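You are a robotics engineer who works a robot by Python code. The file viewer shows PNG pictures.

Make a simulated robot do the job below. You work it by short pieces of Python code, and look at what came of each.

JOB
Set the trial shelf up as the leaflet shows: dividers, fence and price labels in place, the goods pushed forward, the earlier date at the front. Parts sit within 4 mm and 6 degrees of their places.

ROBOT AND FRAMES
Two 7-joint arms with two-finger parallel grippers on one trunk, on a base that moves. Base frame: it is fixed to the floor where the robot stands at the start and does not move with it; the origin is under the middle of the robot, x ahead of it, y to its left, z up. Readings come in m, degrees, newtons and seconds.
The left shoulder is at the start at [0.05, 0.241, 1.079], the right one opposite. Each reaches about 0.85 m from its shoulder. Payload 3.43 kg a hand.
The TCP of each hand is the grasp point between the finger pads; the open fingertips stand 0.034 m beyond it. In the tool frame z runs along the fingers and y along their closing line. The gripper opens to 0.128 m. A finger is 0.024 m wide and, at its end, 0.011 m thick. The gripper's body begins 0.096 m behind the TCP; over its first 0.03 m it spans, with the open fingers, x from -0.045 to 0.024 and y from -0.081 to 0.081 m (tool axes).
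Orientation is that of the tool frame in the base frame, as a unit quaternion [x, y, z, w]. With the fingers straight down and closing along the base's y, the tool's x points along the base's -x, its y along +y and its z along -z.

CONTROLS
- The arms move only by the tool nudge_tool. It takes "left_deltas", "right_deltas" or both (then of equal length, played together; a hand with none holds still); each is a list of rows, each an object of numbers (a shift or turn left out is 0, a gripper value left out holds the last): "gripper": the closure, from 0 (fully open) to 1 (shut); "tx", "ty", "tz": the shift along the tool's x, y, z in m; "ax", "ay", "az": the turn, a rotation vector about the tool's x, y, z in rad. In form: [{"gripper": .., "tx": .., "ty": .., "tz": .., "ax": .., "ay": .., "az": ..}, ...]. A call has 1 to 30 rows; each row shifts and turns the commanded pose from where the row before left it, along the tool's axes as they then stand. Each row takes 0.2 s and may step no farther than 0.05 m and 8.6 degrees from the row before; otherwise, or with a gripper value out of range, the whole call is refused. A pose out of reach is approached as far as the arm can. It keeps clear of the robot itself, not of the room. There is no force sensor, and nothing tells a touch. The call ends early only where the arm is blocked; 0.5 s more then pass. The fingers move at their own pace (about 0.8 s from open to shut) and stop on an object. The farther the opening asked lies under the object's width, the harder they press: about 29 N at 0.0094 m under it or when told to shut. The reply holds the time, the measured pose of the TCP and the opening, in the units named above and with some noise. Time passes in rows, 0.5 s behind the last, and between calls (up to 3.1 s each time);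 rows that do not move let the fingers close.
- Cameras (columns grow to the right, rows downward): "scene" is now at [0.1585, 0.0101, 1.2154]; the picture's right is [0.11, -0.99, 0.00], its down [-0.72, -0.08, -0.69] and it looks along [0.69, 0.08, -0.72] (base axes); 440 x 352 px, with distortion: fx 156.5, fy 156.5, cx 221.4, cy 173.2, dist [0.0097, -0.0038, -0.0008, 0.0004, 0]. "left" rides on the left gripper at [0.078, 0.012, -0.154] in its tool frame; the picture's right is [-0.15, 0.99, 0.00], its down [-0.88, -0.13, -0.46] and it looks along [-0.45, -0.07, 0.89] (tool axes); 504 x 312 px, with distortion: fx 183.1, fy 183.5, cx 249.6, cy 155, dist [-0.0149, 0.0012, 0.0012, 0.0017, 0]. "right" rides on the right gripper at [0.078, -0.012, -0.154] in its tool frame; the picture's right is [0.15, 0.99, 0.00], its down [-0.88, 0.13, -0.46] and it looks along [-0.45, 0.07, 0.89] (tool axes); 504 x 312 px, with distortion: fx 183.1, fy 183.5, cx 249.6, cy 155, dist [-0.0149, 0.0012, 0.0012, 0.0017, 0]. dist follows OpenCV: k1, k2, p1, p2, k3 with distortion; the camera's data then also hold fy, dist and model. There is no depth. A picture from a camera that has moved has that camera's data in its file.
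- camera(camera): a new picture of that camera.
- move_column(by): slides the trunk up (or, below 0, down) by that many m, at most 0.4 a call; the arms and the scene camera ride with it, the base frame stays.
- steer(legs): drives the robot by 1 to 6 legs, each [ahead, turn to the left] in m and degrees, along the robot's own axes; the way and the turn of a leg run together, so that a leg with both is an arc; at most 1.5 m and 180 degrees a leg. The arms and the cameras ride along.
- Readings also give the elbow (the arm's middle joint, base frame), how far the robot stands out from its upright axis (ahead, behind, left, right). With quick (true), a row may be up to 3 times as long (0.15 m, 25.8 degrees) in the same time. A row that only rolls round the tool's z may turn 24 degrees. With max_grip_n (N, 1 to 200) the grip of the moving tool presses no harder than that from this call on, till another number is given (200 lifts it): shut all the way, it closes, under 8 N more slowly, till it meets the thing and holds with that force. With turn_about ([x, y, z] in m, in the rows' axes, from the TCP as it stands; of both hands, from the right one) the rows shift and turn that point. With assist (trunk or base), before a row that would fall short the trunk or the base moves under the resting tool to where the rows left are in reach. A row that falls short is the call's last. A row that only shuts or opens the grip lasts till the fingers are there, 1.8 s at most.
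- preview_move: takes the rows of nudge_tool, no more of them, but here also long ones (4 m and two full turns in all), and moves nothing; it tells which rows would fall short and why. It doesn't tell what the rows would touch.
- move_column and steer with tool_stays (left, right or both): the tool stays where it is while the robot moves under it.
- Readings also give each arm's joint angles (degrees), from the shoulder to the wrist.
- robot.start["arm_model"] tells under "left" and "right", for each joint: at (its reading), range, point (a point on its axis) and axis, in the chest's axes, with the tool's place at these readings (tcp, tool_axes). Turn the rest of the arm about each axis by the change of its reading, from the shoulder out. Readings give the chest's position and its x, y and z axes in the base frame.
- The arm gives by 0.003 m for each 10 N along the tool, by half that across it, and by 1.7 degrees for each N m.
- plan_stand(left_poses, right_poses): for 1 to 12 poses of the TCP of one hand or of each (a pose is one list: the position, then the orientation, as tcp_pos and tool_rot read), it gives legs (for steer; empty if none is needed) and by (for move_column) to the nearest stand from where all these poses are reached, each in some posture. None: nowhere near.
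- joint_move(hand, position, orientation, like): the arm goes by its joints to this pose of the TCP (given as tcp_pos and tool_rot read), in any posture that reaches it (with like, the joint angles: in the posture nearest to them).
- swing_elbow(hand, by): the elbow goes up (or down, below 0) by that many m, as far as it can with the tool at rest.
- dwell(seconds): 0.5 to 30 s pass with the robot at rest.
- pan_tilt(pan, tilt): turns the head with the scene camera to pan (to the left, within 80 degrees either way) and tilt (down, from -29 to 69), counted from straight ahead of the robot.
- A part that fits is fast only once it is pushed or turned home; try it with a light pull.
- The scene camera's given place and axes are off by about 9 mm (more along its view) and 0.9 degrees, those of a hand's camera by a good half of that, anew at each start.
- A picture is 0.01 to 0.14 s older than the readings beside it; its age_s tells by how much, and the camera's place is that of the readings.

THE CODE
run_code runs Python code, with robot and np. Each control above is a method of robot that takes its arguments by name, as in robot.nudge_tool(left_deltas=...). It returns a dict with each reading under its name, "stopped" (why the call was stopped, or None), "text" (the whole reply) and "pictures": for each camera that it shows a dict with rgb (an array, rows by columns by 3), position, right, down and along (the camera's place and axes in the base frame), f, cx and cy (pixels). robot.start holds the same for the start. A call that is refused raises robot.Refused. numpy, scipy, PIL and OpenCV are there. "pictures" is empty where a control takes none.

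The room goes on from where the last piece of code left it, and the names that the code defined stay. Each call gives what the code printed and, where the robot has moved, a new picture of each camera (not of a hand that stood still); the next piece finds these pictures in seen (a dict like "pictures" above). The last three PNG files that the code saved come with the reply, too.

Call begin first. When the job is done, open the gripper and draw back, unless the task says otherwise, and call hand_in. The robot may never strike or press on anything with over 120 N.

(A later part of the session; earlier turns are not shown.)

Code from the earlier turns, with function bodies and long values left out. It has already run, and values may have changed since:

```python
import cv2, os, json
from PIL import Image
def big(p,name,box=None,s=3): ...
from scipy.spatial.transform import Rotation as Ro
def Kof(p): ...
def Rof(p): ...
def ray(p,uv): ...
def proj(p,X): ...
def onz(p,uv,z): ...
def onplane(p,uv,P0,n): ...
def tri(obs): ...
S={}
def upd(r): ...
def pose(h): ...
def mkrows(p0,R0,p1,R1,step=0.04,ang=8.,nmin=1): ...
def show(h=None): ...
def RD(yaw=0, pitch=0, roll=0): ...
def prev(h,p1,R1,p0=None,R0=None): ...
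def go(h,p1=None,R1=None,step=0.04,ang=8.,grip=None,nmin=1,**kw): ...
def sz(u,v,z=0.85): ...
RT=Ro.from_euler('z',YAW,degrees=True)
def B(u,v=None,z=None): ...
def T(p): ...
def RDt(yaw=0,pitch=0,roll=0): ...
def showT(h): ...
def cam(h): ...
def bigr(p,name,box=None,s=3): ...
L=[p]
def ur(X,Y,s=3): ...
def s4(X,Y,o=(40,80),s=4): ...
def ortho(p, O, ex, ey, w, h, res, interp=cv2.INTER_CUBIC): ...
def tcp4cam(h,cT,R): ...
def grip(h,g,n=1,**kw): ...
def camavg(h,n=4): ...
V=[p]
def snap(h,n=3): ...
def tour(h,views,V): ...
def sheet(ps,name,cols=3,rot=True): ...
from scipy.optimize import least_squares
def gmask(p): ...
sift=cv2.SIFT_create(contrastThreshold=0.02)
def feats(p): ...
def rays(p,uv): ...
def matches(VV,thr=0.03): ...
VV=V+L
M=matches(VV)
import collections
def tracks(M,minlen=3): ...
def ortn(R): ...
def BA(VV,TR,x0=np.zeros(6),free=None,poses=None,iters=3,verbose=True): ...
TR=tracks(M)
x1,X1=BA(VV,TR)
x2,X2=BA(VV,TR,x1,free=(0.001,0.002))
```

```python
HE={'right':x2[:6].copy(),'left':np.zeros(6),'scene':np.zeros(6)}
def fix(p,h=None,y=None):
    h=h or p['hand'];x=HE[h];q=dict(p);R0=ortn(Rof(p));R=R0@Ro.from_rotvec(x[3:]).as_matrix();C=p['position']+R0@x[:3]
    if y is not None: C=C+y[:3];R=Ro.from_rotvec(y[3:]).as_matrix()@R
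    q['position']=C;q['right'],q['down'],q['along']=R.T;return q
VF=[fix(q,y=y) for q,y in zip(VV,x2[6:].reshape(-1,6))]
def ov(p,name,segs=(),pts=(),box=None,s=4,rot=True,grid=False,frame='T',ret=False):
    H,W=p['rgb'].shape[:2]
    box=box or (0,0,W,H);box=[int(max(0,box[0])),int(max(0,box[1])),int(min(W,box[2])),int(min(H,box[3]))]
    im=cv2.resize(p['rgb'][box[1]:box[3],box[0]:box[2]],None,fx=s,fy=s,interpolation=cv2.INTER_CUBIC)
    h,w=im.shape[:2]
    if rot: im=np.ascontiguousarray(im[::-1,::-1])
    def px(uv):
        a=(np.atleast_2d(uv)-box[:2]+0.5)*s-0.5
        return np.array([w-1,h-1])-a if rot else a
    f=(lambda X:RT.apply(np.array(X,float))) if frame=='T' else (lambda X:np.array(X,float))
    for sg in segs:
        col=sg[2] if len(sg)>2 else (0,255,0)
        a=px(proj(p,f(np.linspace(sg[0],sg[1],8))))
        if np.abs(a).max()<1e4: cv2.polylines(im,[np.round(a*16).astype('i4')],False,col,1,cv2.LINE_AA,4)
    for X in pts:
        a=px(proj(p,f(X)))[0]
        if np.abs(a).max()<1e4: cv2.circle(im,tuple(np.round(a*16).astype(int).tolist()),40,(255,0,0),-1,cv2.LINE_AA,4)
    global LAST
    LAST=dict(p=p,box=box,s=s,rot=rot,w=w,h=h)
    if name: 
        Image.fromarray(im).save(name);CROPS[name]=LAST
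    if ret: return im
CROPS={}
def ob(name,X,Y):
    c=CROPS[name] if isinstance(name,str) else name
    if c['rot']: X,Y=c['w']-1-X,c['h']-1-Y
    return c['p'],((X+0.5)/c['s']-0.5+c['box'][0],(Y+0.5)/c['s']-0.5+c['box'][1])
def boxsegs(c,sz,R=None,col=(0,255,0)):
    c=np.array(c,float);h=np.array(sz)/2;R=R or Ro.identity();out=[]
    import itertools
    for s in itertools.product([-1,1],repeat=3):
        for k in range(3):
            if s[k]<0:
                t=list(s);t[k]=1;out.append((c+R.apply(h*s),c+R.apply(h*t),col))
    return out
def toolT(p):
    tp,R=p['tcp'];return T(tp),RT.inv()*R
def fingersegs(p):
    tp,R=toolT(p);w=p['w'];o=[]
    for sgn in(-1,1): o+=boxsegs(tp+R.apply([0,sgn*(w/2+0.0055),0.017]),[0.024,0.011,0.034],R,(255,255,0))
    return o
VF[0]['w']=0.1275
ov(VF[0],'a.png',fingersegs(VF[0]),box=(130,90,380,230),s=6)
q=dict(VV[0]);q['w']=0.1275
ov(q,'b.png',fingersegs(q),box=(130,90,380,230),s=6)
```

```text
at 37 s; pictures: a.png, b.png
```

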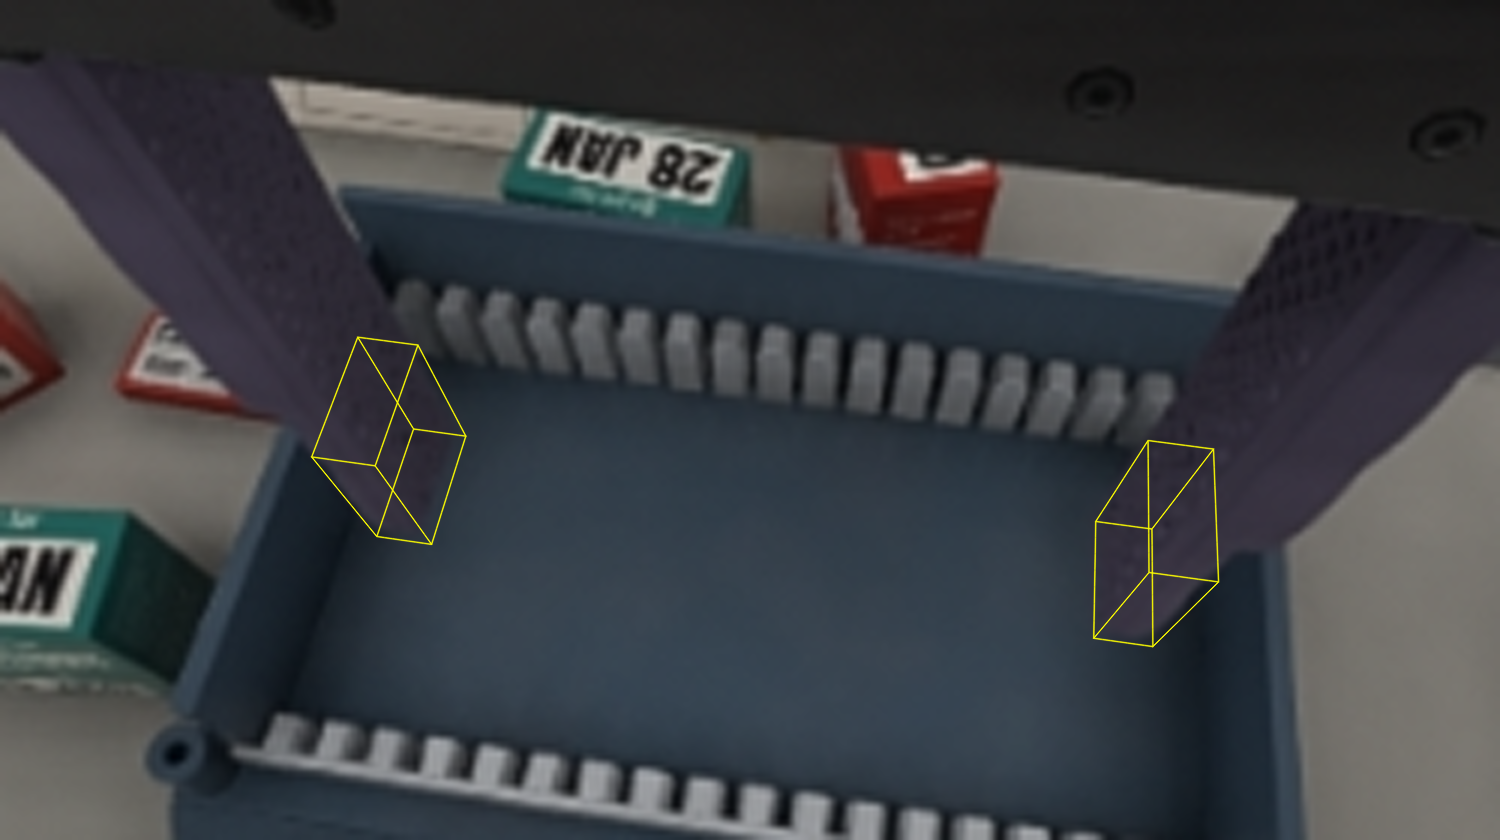

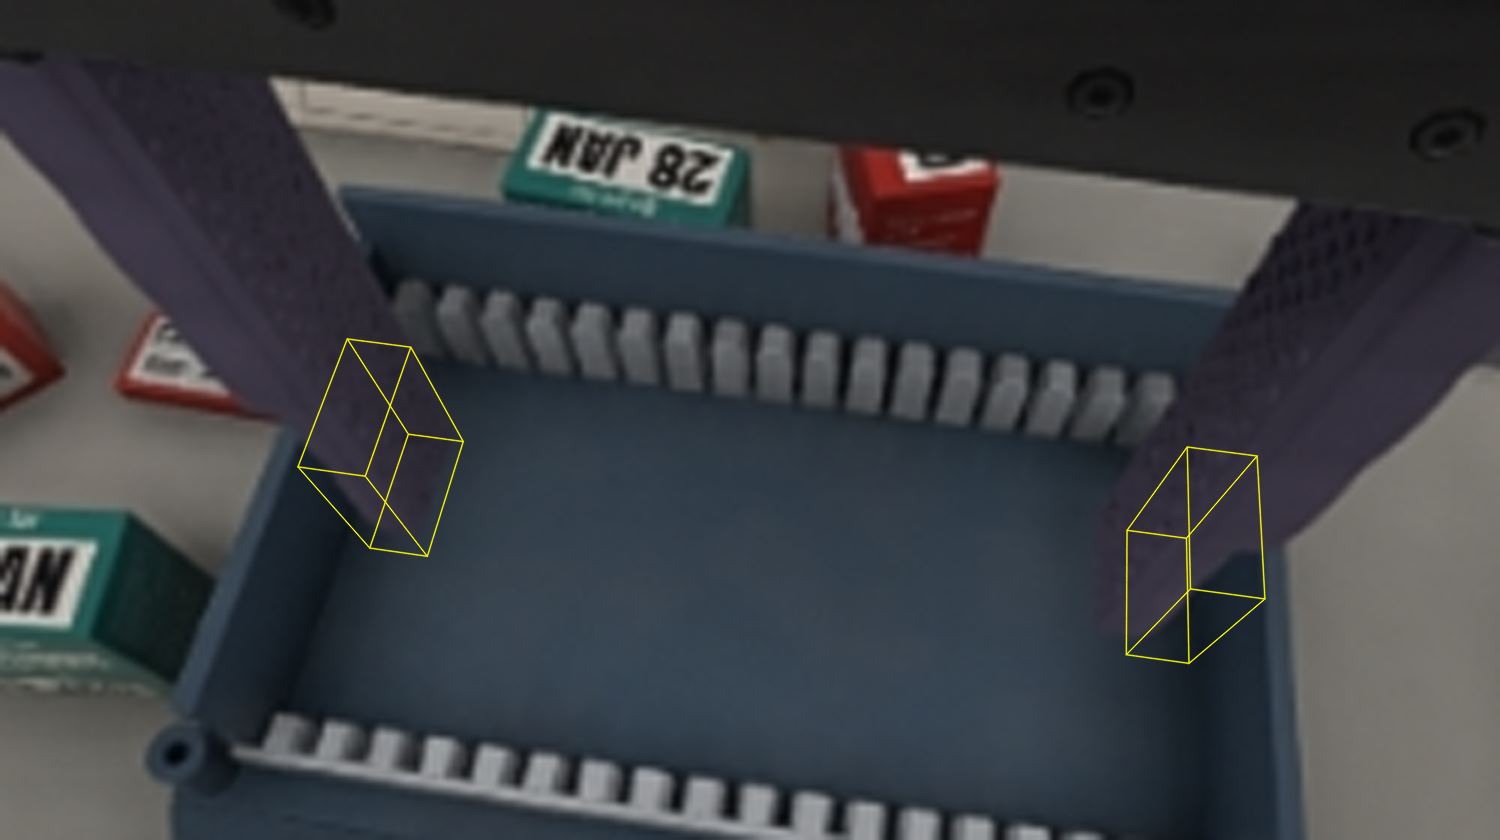

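```python
ov(VF[0],'a.png',box=(145,25,375,200),s=6)
ov(VF[3],'b.png',box=(120,0,420,185),s=5)
ov(VF[5],'c.png',box=(160,0,440,215),s=5)
```

```text
at 37 s; pictures: a.png, b.png, c.png
```

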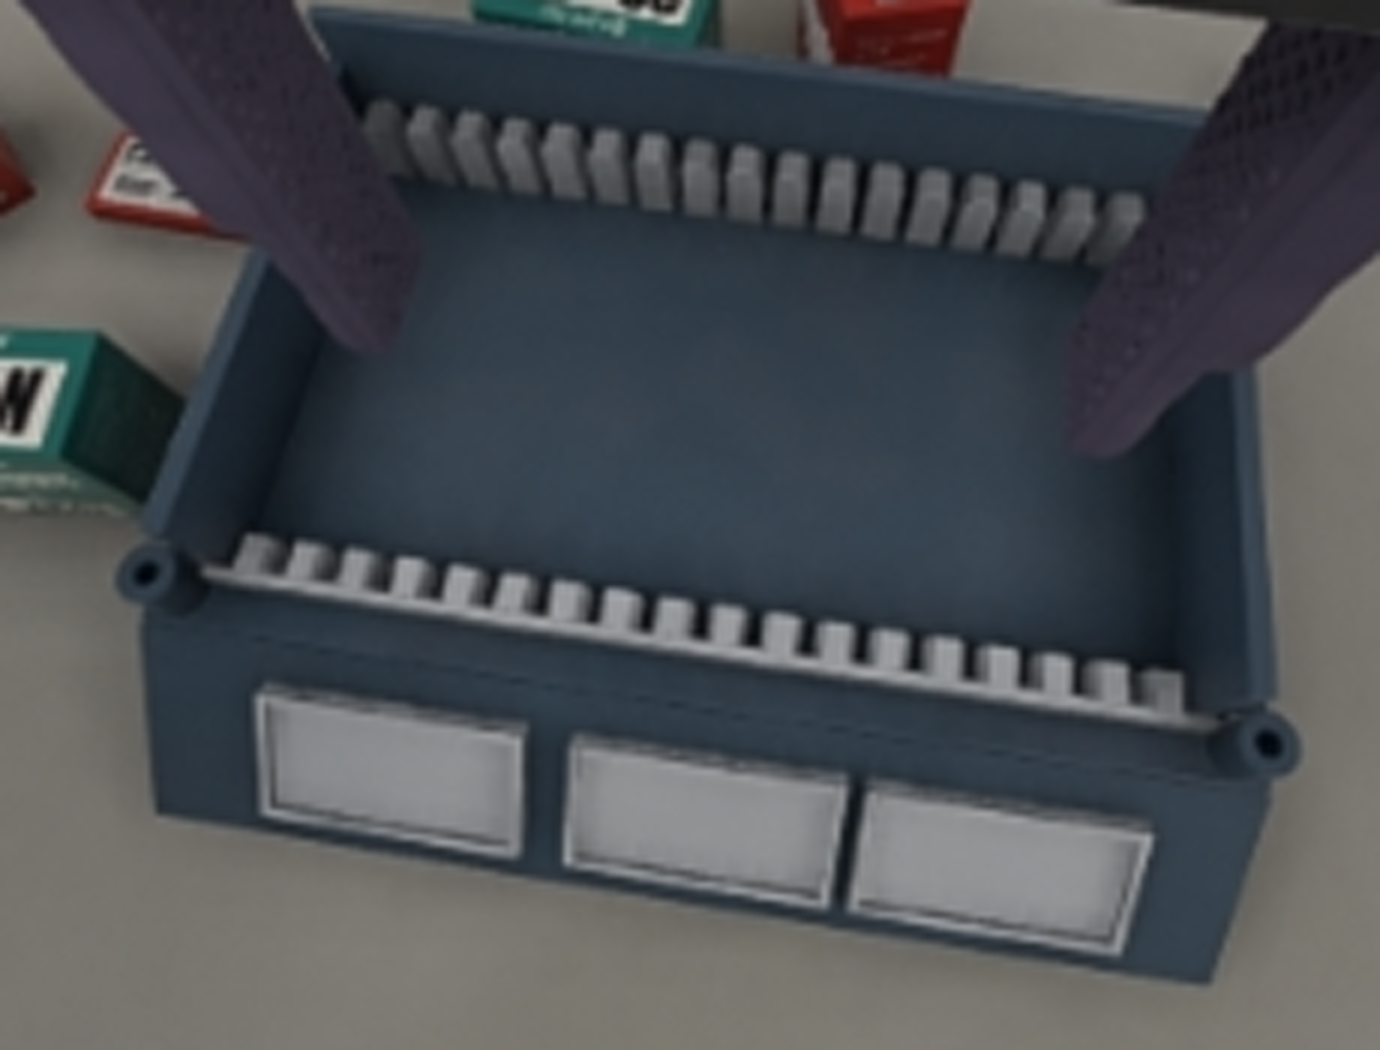

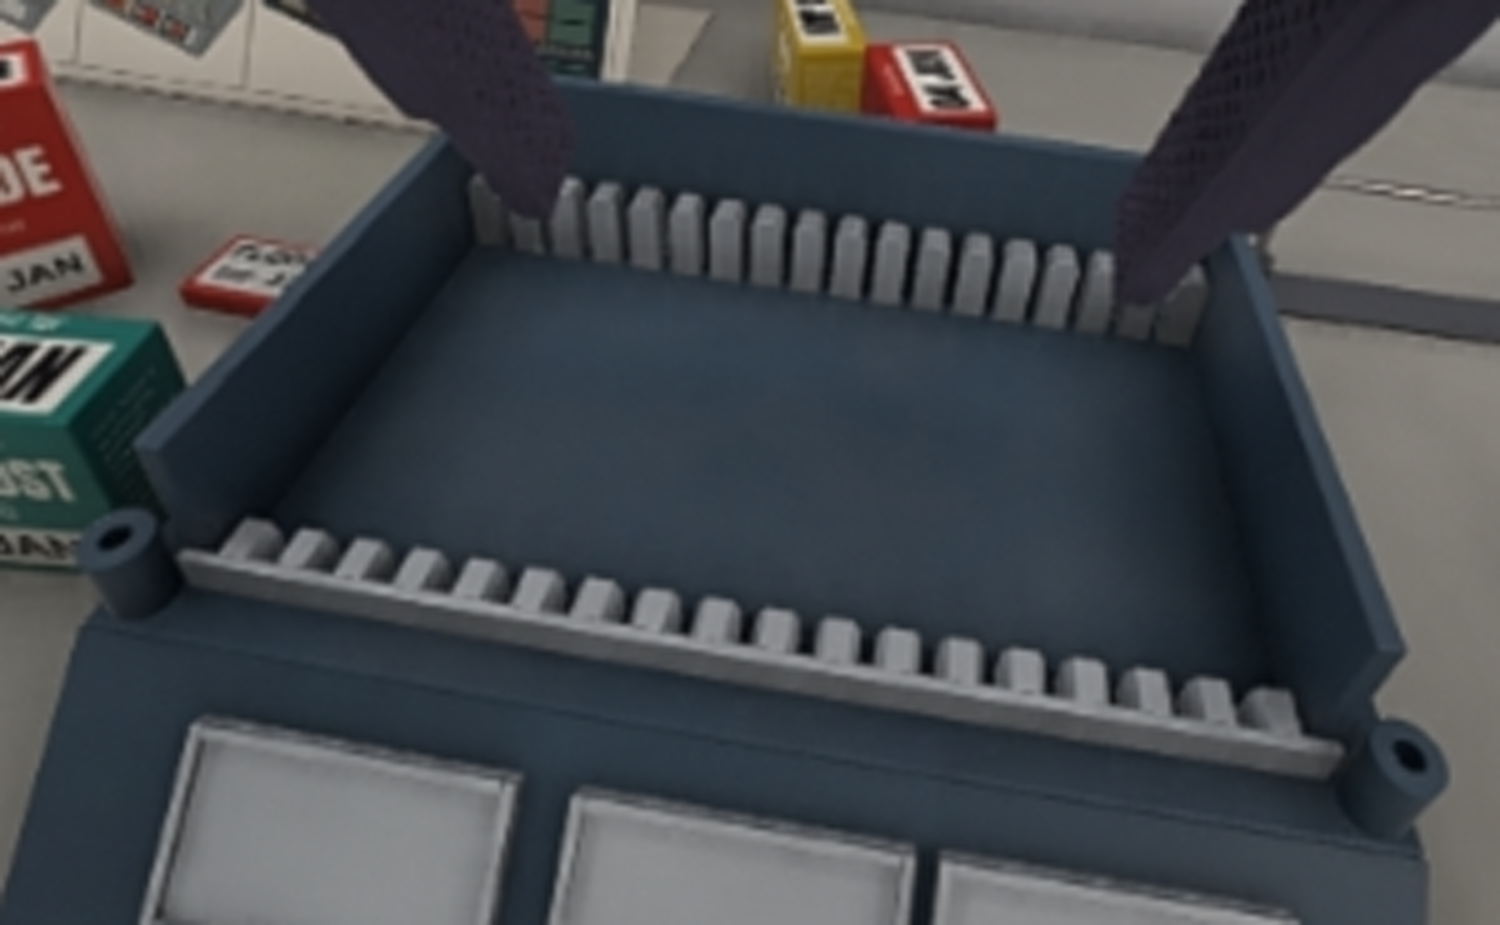

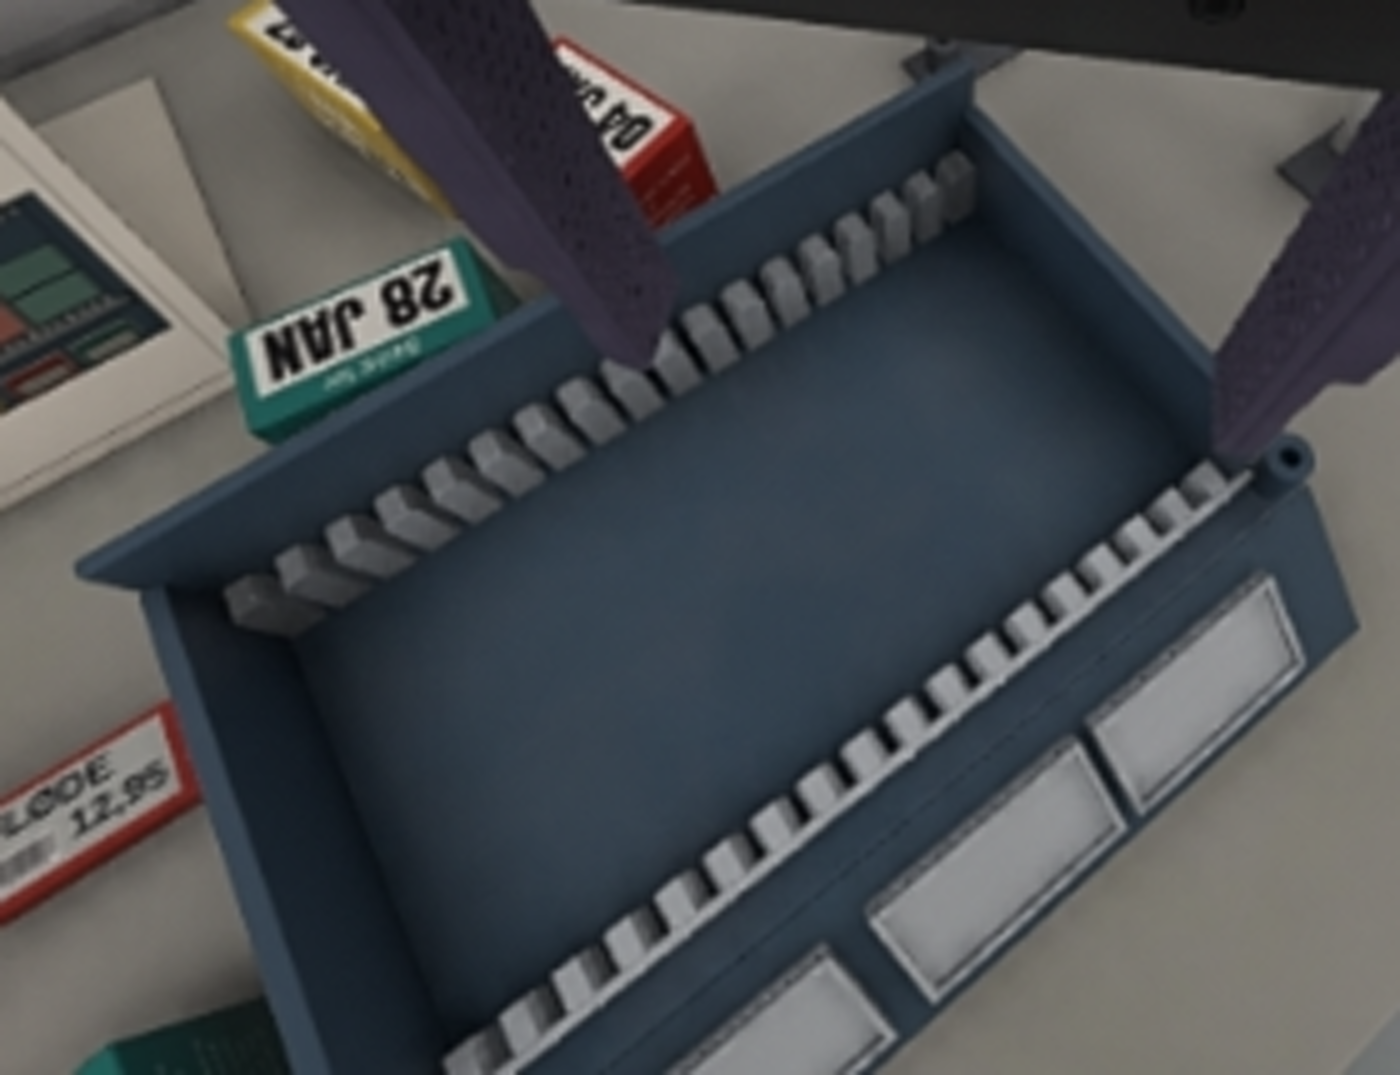

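```python
def tr(name,**kw):
    X,e=tri([ob(k+'.png',*v) for k,v in kw.items()]);print(name,T(X),[tuple(x.tolist()) for x in e]);return T(X)
K={}
K['sockL']=tr('sockL',a=(146,572),b=(114,539))
K['sockR']=tr('sockR',a=(1269,743),b=(1409,755),c=(1291,457))
tr('frontR',a=(1213,984),c=(1360,628))
tr('h3 TR',a=(1152,833),c=(1272,581))
tr('h3 BR',a=(1120,955),c=(1307,664))
tr('h3 BL',a=(849,907),c=(1140,815))
tr('h3 TL',a=(866,794),b=(940,861),c=(1088,724))
tr('h2 TR',a=(848,785),b=(914,853),c=(1075,739))
tr('h2 TL',a=(571,746),b=(574,797),c=(867,912))
tr('h2 BL',a=(563,864),c=(933,1004))
tr('h1 TR',a=(526,733),b=(521,780),c=(828,953))
tr('h1 TL',a=(256,695),b=(193,723))
tr('wallL top front',a=(152,528),b=(148,447))
tr('wallR top front',a=(1265,698),b=(1392,650))
tr('backwall TL',a=(312,12),c=(78,570))
tr('ft1',a=(252,552),b=(245,537))
tr('ft7',a=(565,600),b=(595,598),c=(774,825))
tr('ft12',a=(834,640),b=(899,648),c=(1025,625))
tr('ft17',a=(1109,680),b=(1213,699),c=(1173,507))
tr('bt7',a=(653,148),b=(729,208),c=(532,420))
tr('bt12',a=(888,177),b=(933,237),c=(742,293))
tr('bt7 foot',a=(657,208),b=(727,281),c=(572,463))
tr('bt12 foot',a=(878,240),b=(929,311),c=(765,340))
tr('lipR',a=(1222,722),b=(1341,748),c=(1251,474))
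tr('lipL',a=(203,571),b=(178,555))
```

```text
sockL [ 0.5769 -0.0124  0.9212] [(0.2, -0.0), (-0.2, 0.0)]
sockR [ 0.5774 -0.3107  0.9228] [(0.0, -0.2), (-0.1, 0.1), (0.1, 0.1)]
frontR [ 0.5192 -0.319   0.8558] [(0.4, -0.2), (-0.1, 0.4)]
h3 TR [ 0.5532 -0.2851  0.9076] [(0.5, -0.2), (-0.2, 0.5)]
h3 BR [ 0.5235 -0.29    0.8668] [(0.0, -0.0), (-0.0, 0.0)]
h3 BL [ 0.5246 -0.2133  0.8713] [(0.2, -0.1), (-0.1, 0.2)]
h3 TL [ 0.5543 -0.2137  0.8912] [(-0.2, 0.9), (0.0, -0.3), (-0.3, -0.7)]
h2 TR [ 0.5545 -0.2079  0.893 ] [(0.2, 0.1), (-0.2, -0.1), (-0.1, 0.0)]
h2 TL [ 0.5542 -0.1311  0.89  ] [(-0.2, 0.7), (-0.3, -0.3), (-0.0, -0.9)]
h2 BL [ 0.5232 -0.1316  0.8654] [(0.1, -0.0), (-0.1, 0.1)]
h1 TR [ 0.5541 -0.1186  0.8944] [(0.0, -0.1), (0.3, 0.0), (-0.1, 0.4)]
h1 TL [ 0.5527 -0.0417  0.895 ] [(-0.1, 0.0), (0.1, -0.0)]
wallL top front [ 0.584  -0.0252  0.9488] [(0.1, -0.0), (-0.1, 0.0)]
wallR top front [ 0.584  -0.2988  0.9493] [(0.1, 0.0), (-0.1, -0.0)]
backwall TL [ 0.7352 -0.0218  0.9665] [(0.2, 0.1), (-0.4, 0.1)]
ft1 [ 0.5879 -0.0348  0.9123] [(0.1, -0.0), (-0.1, 0.0)]
ft7 [ 0.5882 -0.1248  0.9121] [(-0.2, -0.0), (-0.0, 0.0), (0.2, -0.2)]
ft12 [ 0.5868 -0.2032  0.9196] [(-2.8, -0.8), (-3.8, 1.4), (4.3, -4.5)]
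ft17 [ 0.5885 -0.2734  0.9126] [(-0.1, -0.2), (0.2, 0.1), (0.1, 0.1)]
bt7 [ 0.726  -0.1246  0.9301] [(-0.0, -0.0), (0.0, 0.0), (0.0, 0.0)]
bt12 [ 0.7261 -0.1992  0.9302] [(0.1, -0.1), (-0.6, 0.0), (0.5, -0.3)]
bt7 foot [ 0.7215 -0.1245  0.8996] [(-0.0, -0.2), (0.4, 0.1), (-0.2, 0.4)]
bt12 foot [ 0.7216 -0.2005  0.8992] [(-0.2, 0.3), (0.2, -0.0), (-0.1, -0.2)]
lipR [ 0.5818 -0.3017  0.9128] [(0.7, -0.3), (-0.6, -0.1), (0.0, 0.5)]
lipL [ 0.5806 -0.0228  0.9122] [(0.3, -0.1), (-0.4, 0.0)]
at 37 s; pictures: none, as the robot has not moved
```

```python
go('right',B(0.60,-0.28,1.06),RDt(-10,0,0))
r=upd(robot.move_column(by=0.13))
r=upd(robot.steer(legs=[[0.06,0]]))
r=upd(robot.pan_tilt(pan=0,tilt=69))
print(r['text'])
p=cam('scene');big(p,'a.png',None,3)
showT('right');showT('left')
```

```text
time_s: 43.0
left_tcp_pos: [0.3608, 0.5204, 1.3307]
left_tool_rot: [-0.101, 0.995, 0.0, 0.001]
left_grip_width: 0.1278
left_joint angles: [20.0, 135.0, 8.3, 90.5, -42.3, 115.3, -172.7]
left_elbow: [0.0986, 0.4857, 1.4225]
right_tcp_pos: [0.7015, -0.1432, 1.19]
right_tool_rot: [-0.015, 1.0, -0.001, 0.003]
right_grip_width: 0.1275
right_joint angles: [133.9, 44.9, -114.0, 87.9, -60.7, 99.8, -131.5]
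right_elbow: [0.4991, -0.3576, 1.3681]
trunk travel left (down, up): [-0.38, 0.021]
robot x, y, heading: [0.1951, 0.0418, 10.9]
stands out: [0.51, 0.28, 0.523, 0.519]
chest position: [0.1949, 0.038, 1.209]
chest axes: [[0.981, 0.1938, 0.0], [-0.1938, 0.981, 0.0], [0.0, 0.0, 1.0]]
head pan, tilt: [0.0, 68.7]
right T [ 0.6584 -0.2813  1.19  ] x [-0.985  0.172 -0.006] z [ 0.006 -0.003 -1.   ] w 0.1275 q [133.9, 44.9, -114.0, 87.9, -60.7, 99.8, -131.5] el [ 0.417 -0.451  1.368] chestz 1.209
left T [0.4581 0.4372 1.3307] x [-1.     0.    -0.002] z [ 0.002 -0.    -1.   ] w 0.1278 q [20.0, 135.0, 8.3, 90.5, -42.3, 115.3, -172.7] el [0.194 0.456 1.422] chestz 1.209
at 43 s; pictures: scene, right, left, a.png
```

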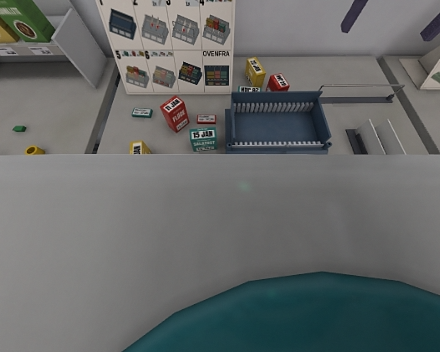

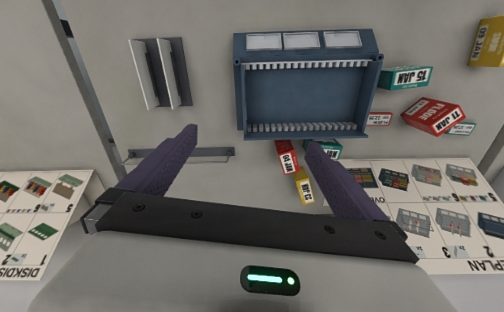

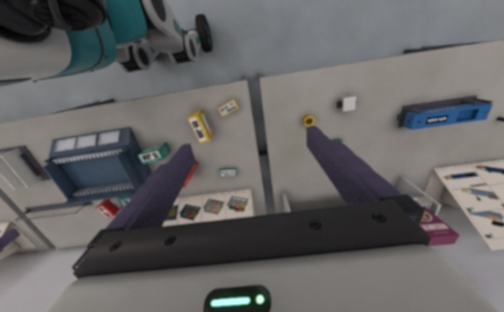

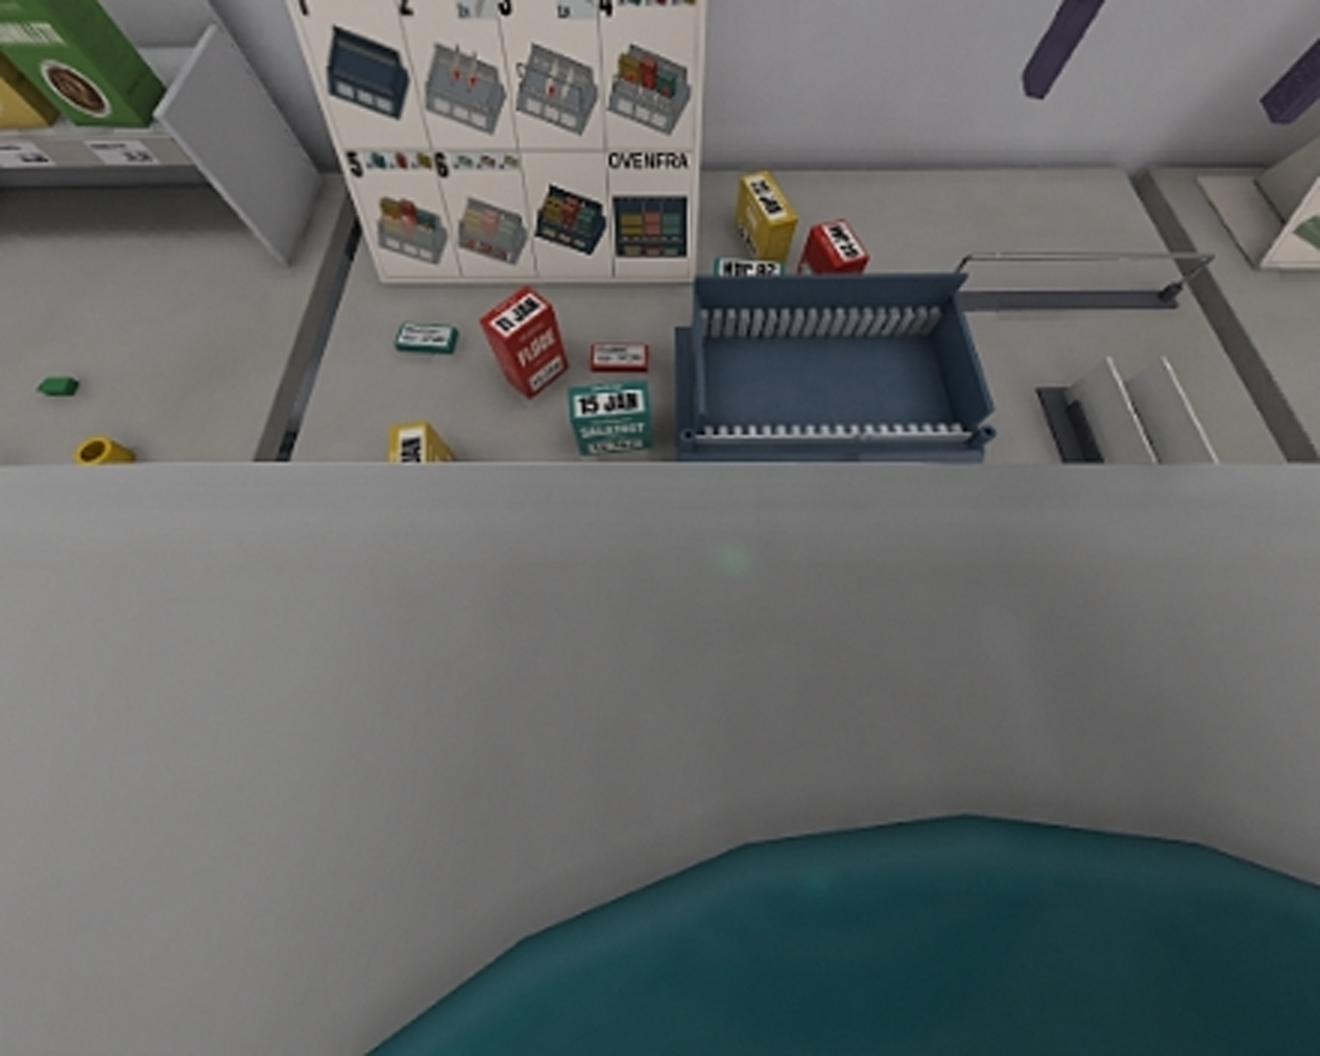

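```python
r=upd(robot.pan_tilt(pan=-15,tilt=46))
V2=[]
tour('right',[(0.66,-0.17,1.03,0,0,0),(0.62,-0.42,1.02,-20,0,0),(0.62,-0.51,1.00,-5,0,0),(0.62,-0.51,1.00,-90,0,0),(0.80,-0.50,1.02,0,20,0)],V2)
sheet(V2,'a.png');showT('right')
```

```text
off by [ 0.0024 -0.0024  0.0016] 0.40909326827071046
(0.8, -0.5, 1.02, 0, 20, 0) right hand would fall short: row 11 (row 11: joint 7 at its end (1 is at the shoulder); short by 0.006 m and 3.0 degrees; another posture of the arm reaches the last pose; with assist the robot looks 
right T [ 0.6209 -0.508   0.9988] x [-0.     1.     0.002] z [-0.001  0.002 -1.   ] w 0.1275 q [118.6, 77.5, -120.0, 89.8, -83.9, 88.2, -79.9] el [ 0.322 -0.543  1.242] chestz 1.2104
at 53 s; pictures: scene, right, a.png
```

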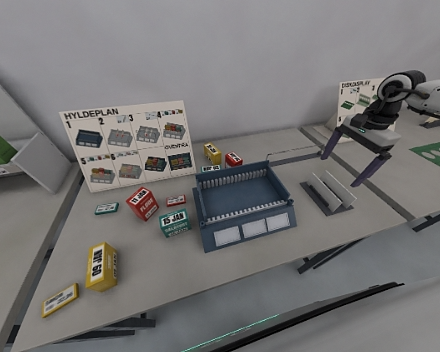

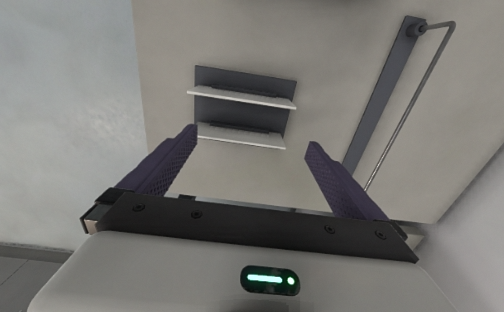

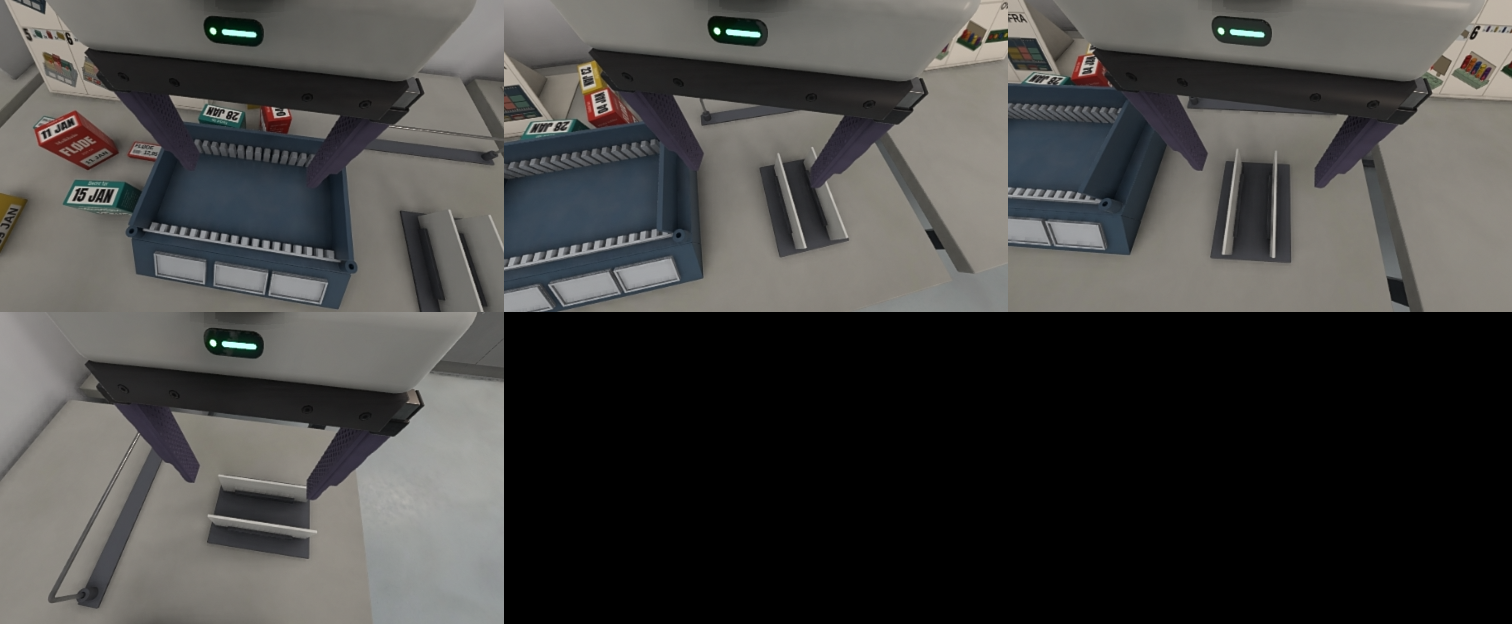

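```python
VV=V+L+V2
M=matches(VV);TR=tracks(M)
x2,X2=BA(VV,TR,x1,free=(0.001,0.002));print((x2[6:].reshape(-1,6)*1000).round(2)[-5:])
HE['right']=x2[:6].copy()
VF=[fix(q,y=y) for q,y in zip(VV,x2[6:].reshape(-1,6))]
W=VF[-4:]
ov(W[0],'d.png',box=(0,0,130,120),s=9)
ov(W[2],'a.png',box=(200,35,320,175),s=8)
ov(W[3],'b.png',box=(170,50,320,165),s=8)
ov(W[0],'d.png',box=(0,0,130,120),s=9)
```

```text
n 2028 of 2991 rms 0.2052618278171925 t [ -2.0367  -2.2186 -10.6976] r [-0.3886 -0.3386 -0.1675] sd [0.3093 0.3238 0.3244 0.6278 0.5195 0.5706]
[[-0.01 -0.93  0.23  0.1  -0.43  1.1 ]
 [-0.58 -0.05  0.55 -2.53 -1.07  0.12]
 [ 0.52  1.3   0.5   0.11 -0.08 -0.49]
 [-0.18 -0.38 -0.5   1.12 -0.42 -0.4 ]
 [-0.23  0.18 -0.57  0.66  1.68  0.19]]
at 53 s; pictures: a.png, b.png, d.png
```

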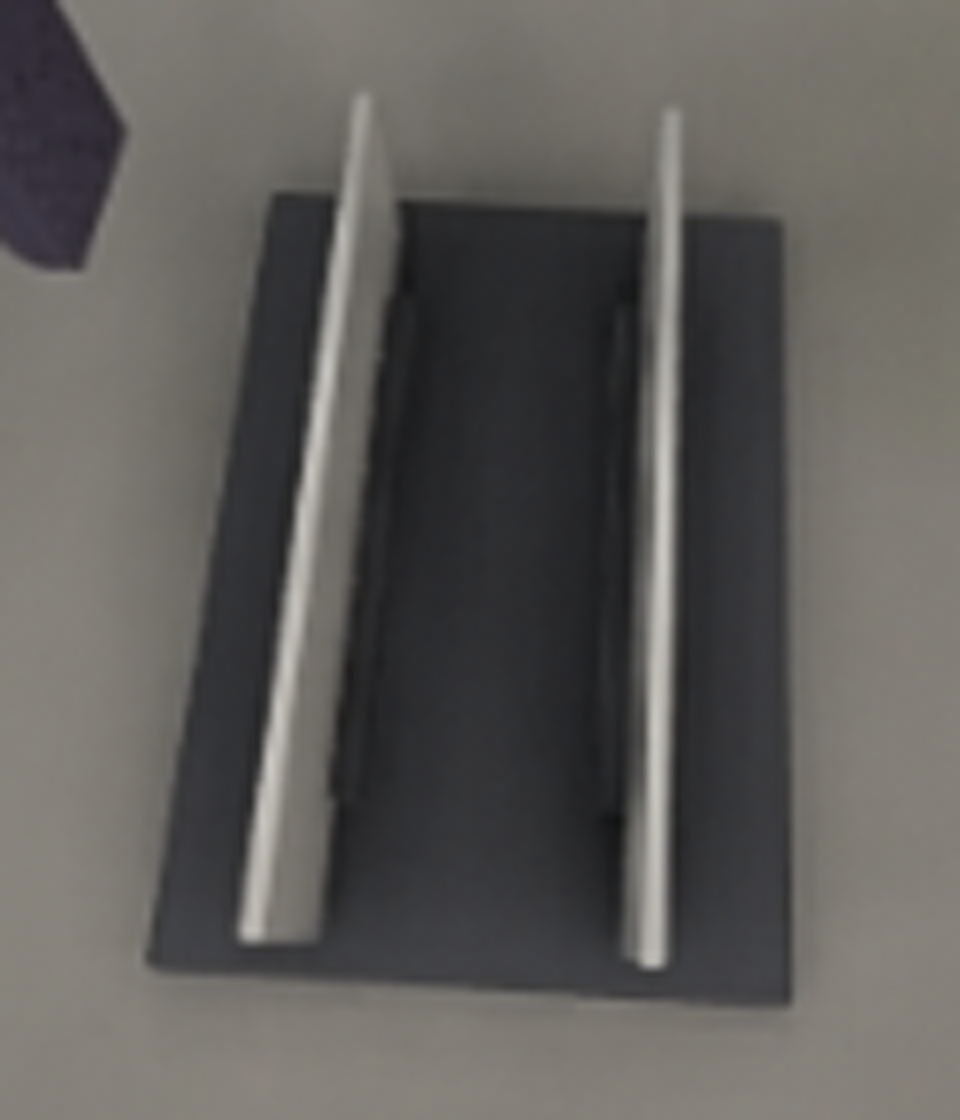

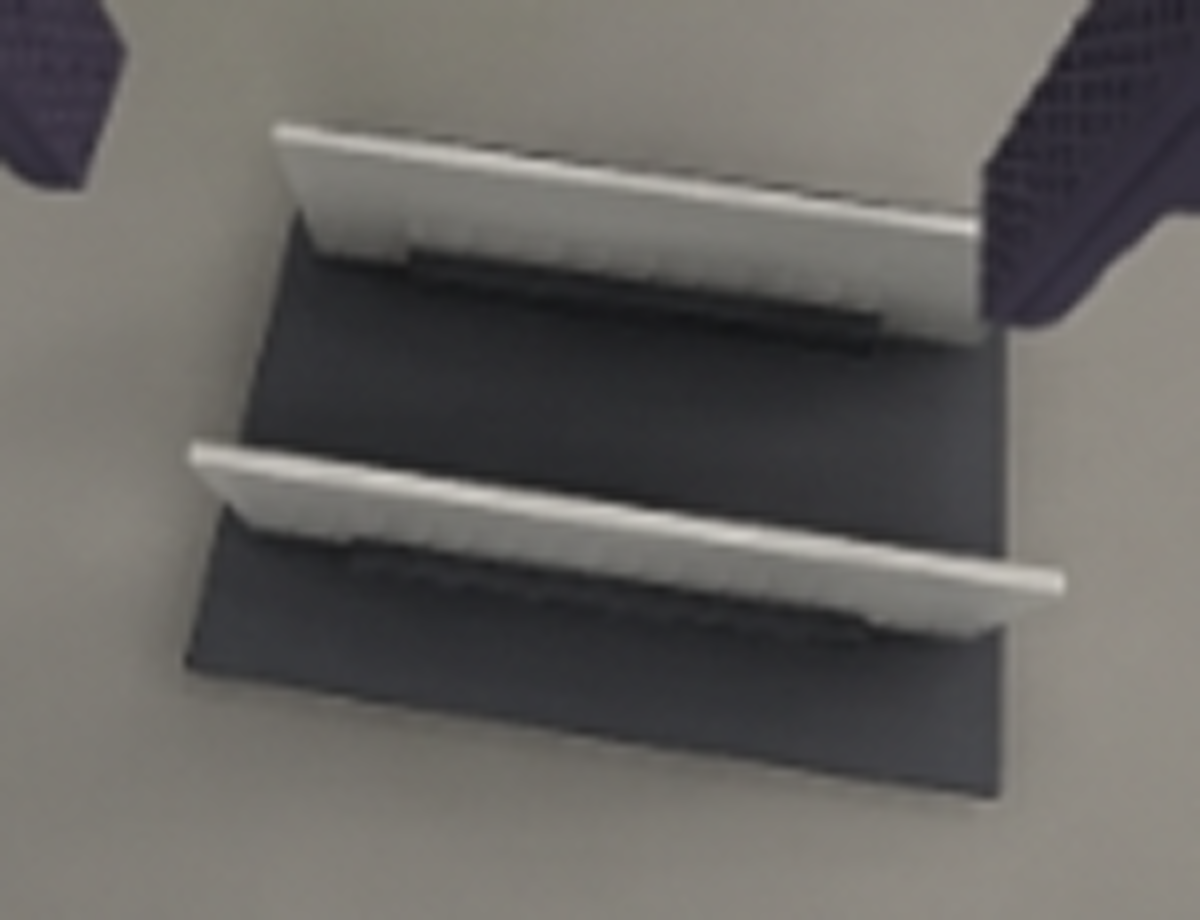

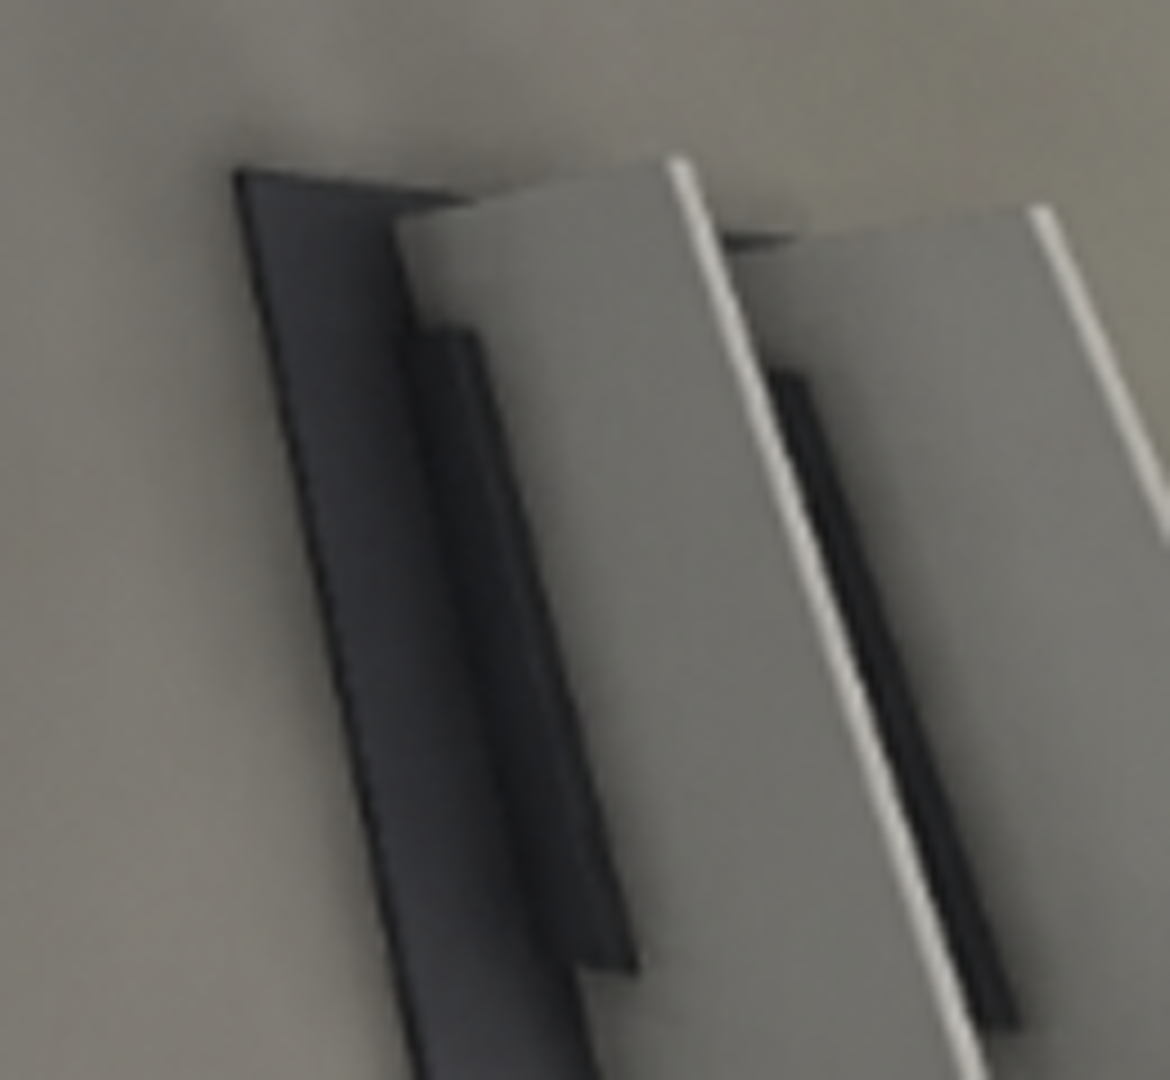

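```python
tr('d1 back top',a=(363,93),b=(190,453),d=(677,157))
tr('d1 front top',a=(252,942),b=(1064,583))
tr('d2 back top',a=(673,107),b=(274,133),d=(1039,206))
print(T(onz(*ob('a.png',652,968),0.905)))
tr('d1 back bot',b=(248,531),d=(396,221))
tr('plate BL',a=(274,193),b=(185,666),d=(237,171))
tr('plate FL',a=(148,962),b=(998,796))
ov(W[1],'c.png',box=(150,45,270,175),s=8)
```

```text
d1 back top [ 0.6743 -0.4721  0.9148] [(0.3, -0.3), (0.2, 0.5), (0.1, 0.0)]
d1 front top [ 0.5287 -0.4728  0.9136] [(0.2, -0.2), (0.2, 0.2)]
d2 back top [ 0.6744 -0.532   0.9149] [(0.5, -0.4), (0.2, 0.6), (0.2, 0.1)]
[ 0.5287 -0.5335  0.905 ]
d1 back bot [ 0.6733 -0.4688  0.8585] [(-0.2, -0.0), (0.0, 0.2)]
plate BL [ 0.6811 -0.4432  0.8527] [(0.4, -0.5), (0.1, 0.4), (0.0, 0.4)]
plate FL [ 0.5228 -0.4435  0.8542] [(0.4, -0.4), (0.4, 0.4)]
at 53 s; pictures: c.png
```

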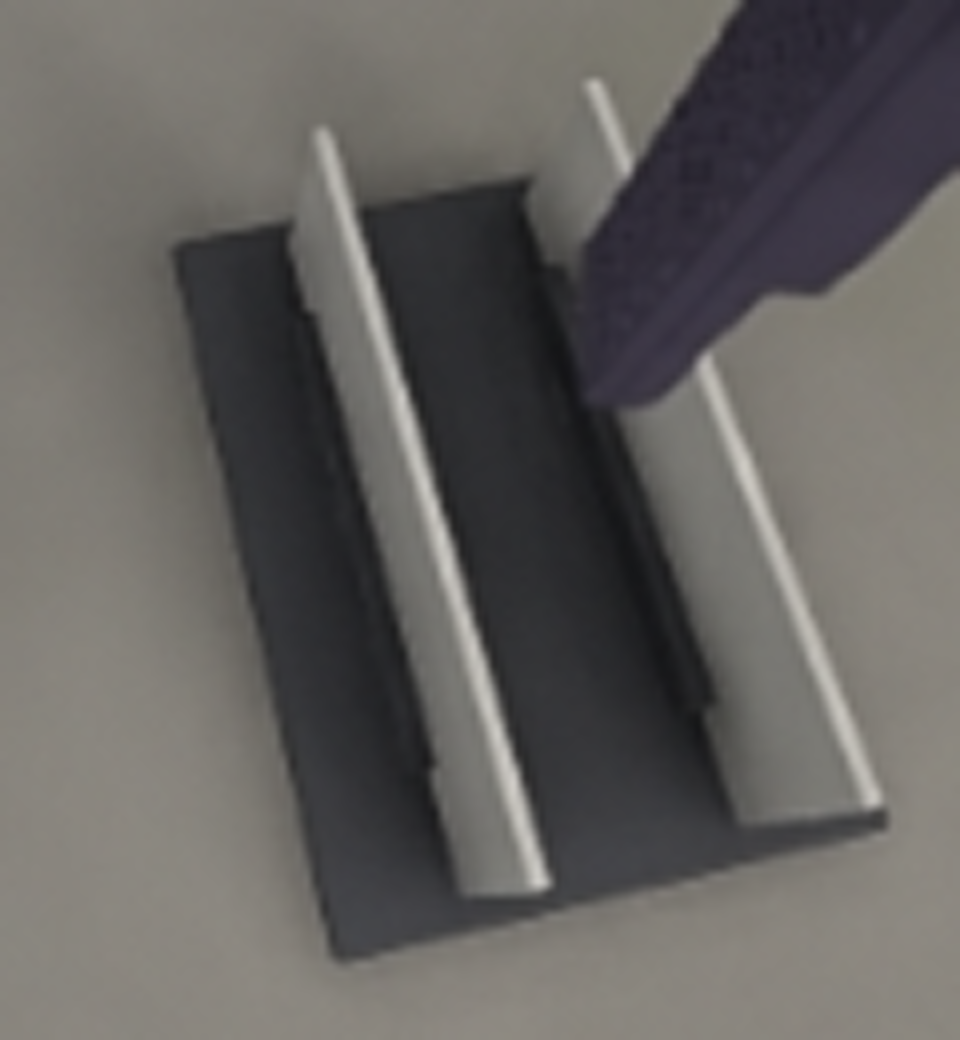

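```python
grip('right',0.97)
go('right',B(0.64,-0.40,1.04),RDt(-90))
go('right',B(0.657,-0.22,1.04),RDt(-90))
V3=[]
tour('right',[(0.657,-0.22,0.965,-90,0,0),(0.657,-0.16,0.965,-180,0,0),(0.657,-0.16,0.965,-90,0,0),(0.657,-0.16,0.965,0,0,0)],V3)
sheet(V3,'a.png',2);showT('right')
VV=V+L+V2+V3
M=matches(VV);TR=tracks(M)
x2,X2=BA(VV,TR,x1,free=(0.001,0.002));print((x2[6:].reshape(-1,6)*1000).round(2)[-5:])
HE['right']=x2[:6].copy()
VF=[fix(q,y=y) for q,y in zip(VV,x2[6:].reshape(-1,6))]
```

```text
right T [ 0.6568 -0.1598  0.9643] x [-1.     0.002 -0.004] z [ 0.004 -0.    -1.   ] w 0.0026 q [103.3, 35.6, -109.3, 101.0, -81.5, 76.8, -117.7] el [ 0.504 -0.409  1.267] chestz 1.2111
n 2424 of 3874 rms 0.2107311258342684 t [ -1.9879  -2.1015 -10.692 ] r [-0.359  -0.3499 -0.1689] sd [0.1841 0.2774 0.293  0.4761 0.4351 0.5103]
[[-0.23  0.18 -0.58  0.65  1.68  0.18]
 [ 0.33  0.39  0.78  0.58 -0.08  0.67]
 [-0.15 -0.08 -0.04 -0.3  -1.31  0.59]
 [-0.75 -0.17 -0.58 -3.13  0.53 -1.22]
 [-1.16  0.15  0.24  1.26  0.15 -0.49]]
at 68 s; pictures: scene, right, a.png
```

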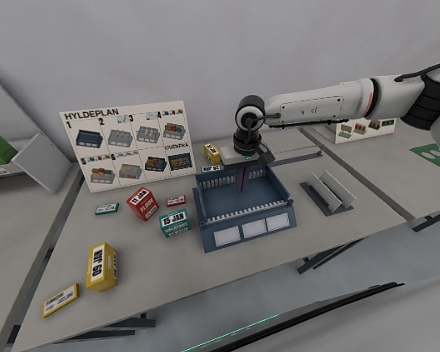

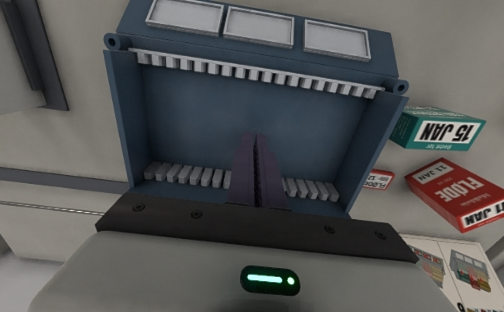

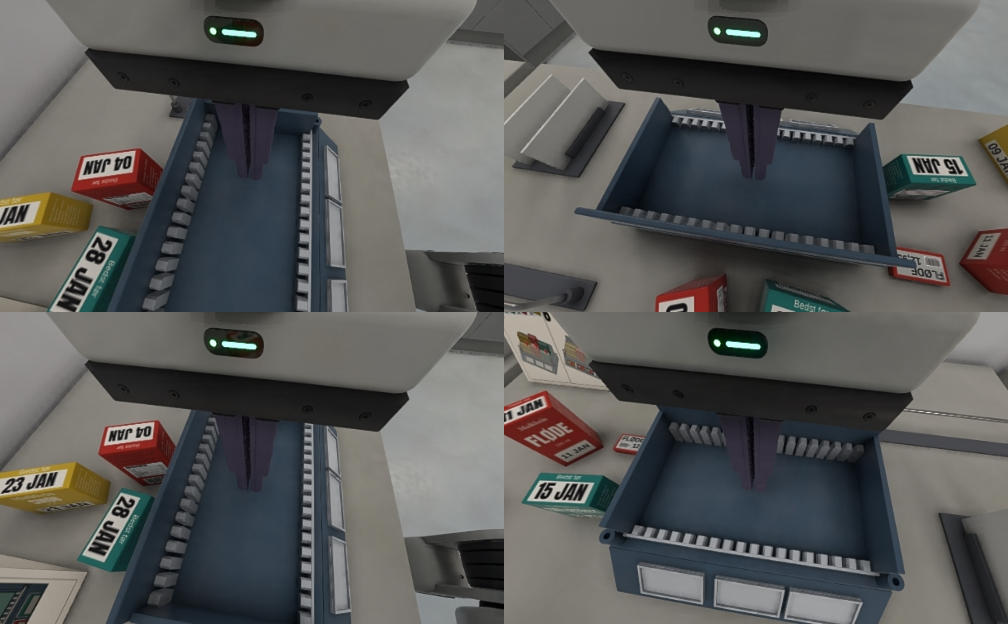

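```python
def otop(p,z,u0,u1,v0,v1,res=0.0002,tick=0.01,marks=(),lines=(),gain=1.0):
    im=ortho(p,[u1,v1,z],[0,-1,0],[-1,0,0],v1-v0,u1-u0,res)
    im=np.clip(im.astype('f4')*gain,0,255).astype('u1');h,w=im.shape[:2]
    X=lambda v:(v1-v)/res-0.5;Y=lambda u:(u1-u)/res-0.5
    for k in range(int(np.ceil(v0/tick-1e-6)),int(np.floor(v1/tick+1e-6))+1):
        x=int(round(X(k*tick)));cv2.line(im,(x,0),(x,8),(255,255,0),1);cv2.line(im,(x,h-8),(x,h),(255,255,0),1)
        if k%2==0: cv2.putText(im,'%d'%round(k*tick*1000),(x-16,22),0,0.42,(255,255,0),1,cv2.LINE_AA)
    for k in range(int(np.ceil(u0/tick-1e-6)),int(np.floor(u1/tick+1e-6))+1):
        y=int(round(Y(k*tick)));cv2.line(im,(0,y),(8,y),(255,255,0),1);cv2.line(im,(w-8,y),(w,y),(255,255,0),1)
        cv2.putText(im,'%d'%round(k*tick*1000),(10,y+4),0,0.42,(255,255,0),1,cv2.LINE_AA)
    for (u,v) in marks: cv2.drawMarker(im,(int(round(X(v))),int(round(Y(u)))),(255,0,0),cv2.MARKER_CROSS,10,1)
    for a,b in lines: cv2.line(im,(int(X(a[1])*16),int(Y(a[0])*16)),(int(X(b[1])*16),int(Y(b[0])*16)),(0,255,0),1,cv2.LINE_AA,4)
    return im
def sv(im,name): Image.fromarray(im).save(name)
A,Bk,A2,Fr=VF[-4:]
mk=[(0.588,-0.1322),(0.588,-0.207),(0.726,-0.1322),(0.726,-0.207),(0.577,-0.0124),(0.5774,-0.3107)]
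sv(np.vstack([otop(q,0.912,0.57,0.605,-0.32,0.0,marks=mk,gain=1.3) for q in (A,Bk,A2,Fr,VF[0])]),'a.png')
sv(np.vstack([otop(q,0.930,0.71,0.745,-0.32,0.0,marks=mk,gain=1.6) for q in (A,Bk,A2,Fr,VF[0])]),'b.png')
sv(np.vstack([otop(q,0.968,0.72,0.755,-0.32,0.0,gain=1.8) for q in (A,Bk,A2,VF[1],VF[0])]),'c.png')
```

```text
at 68 s; pictures: a.png, b.png, c.png
```

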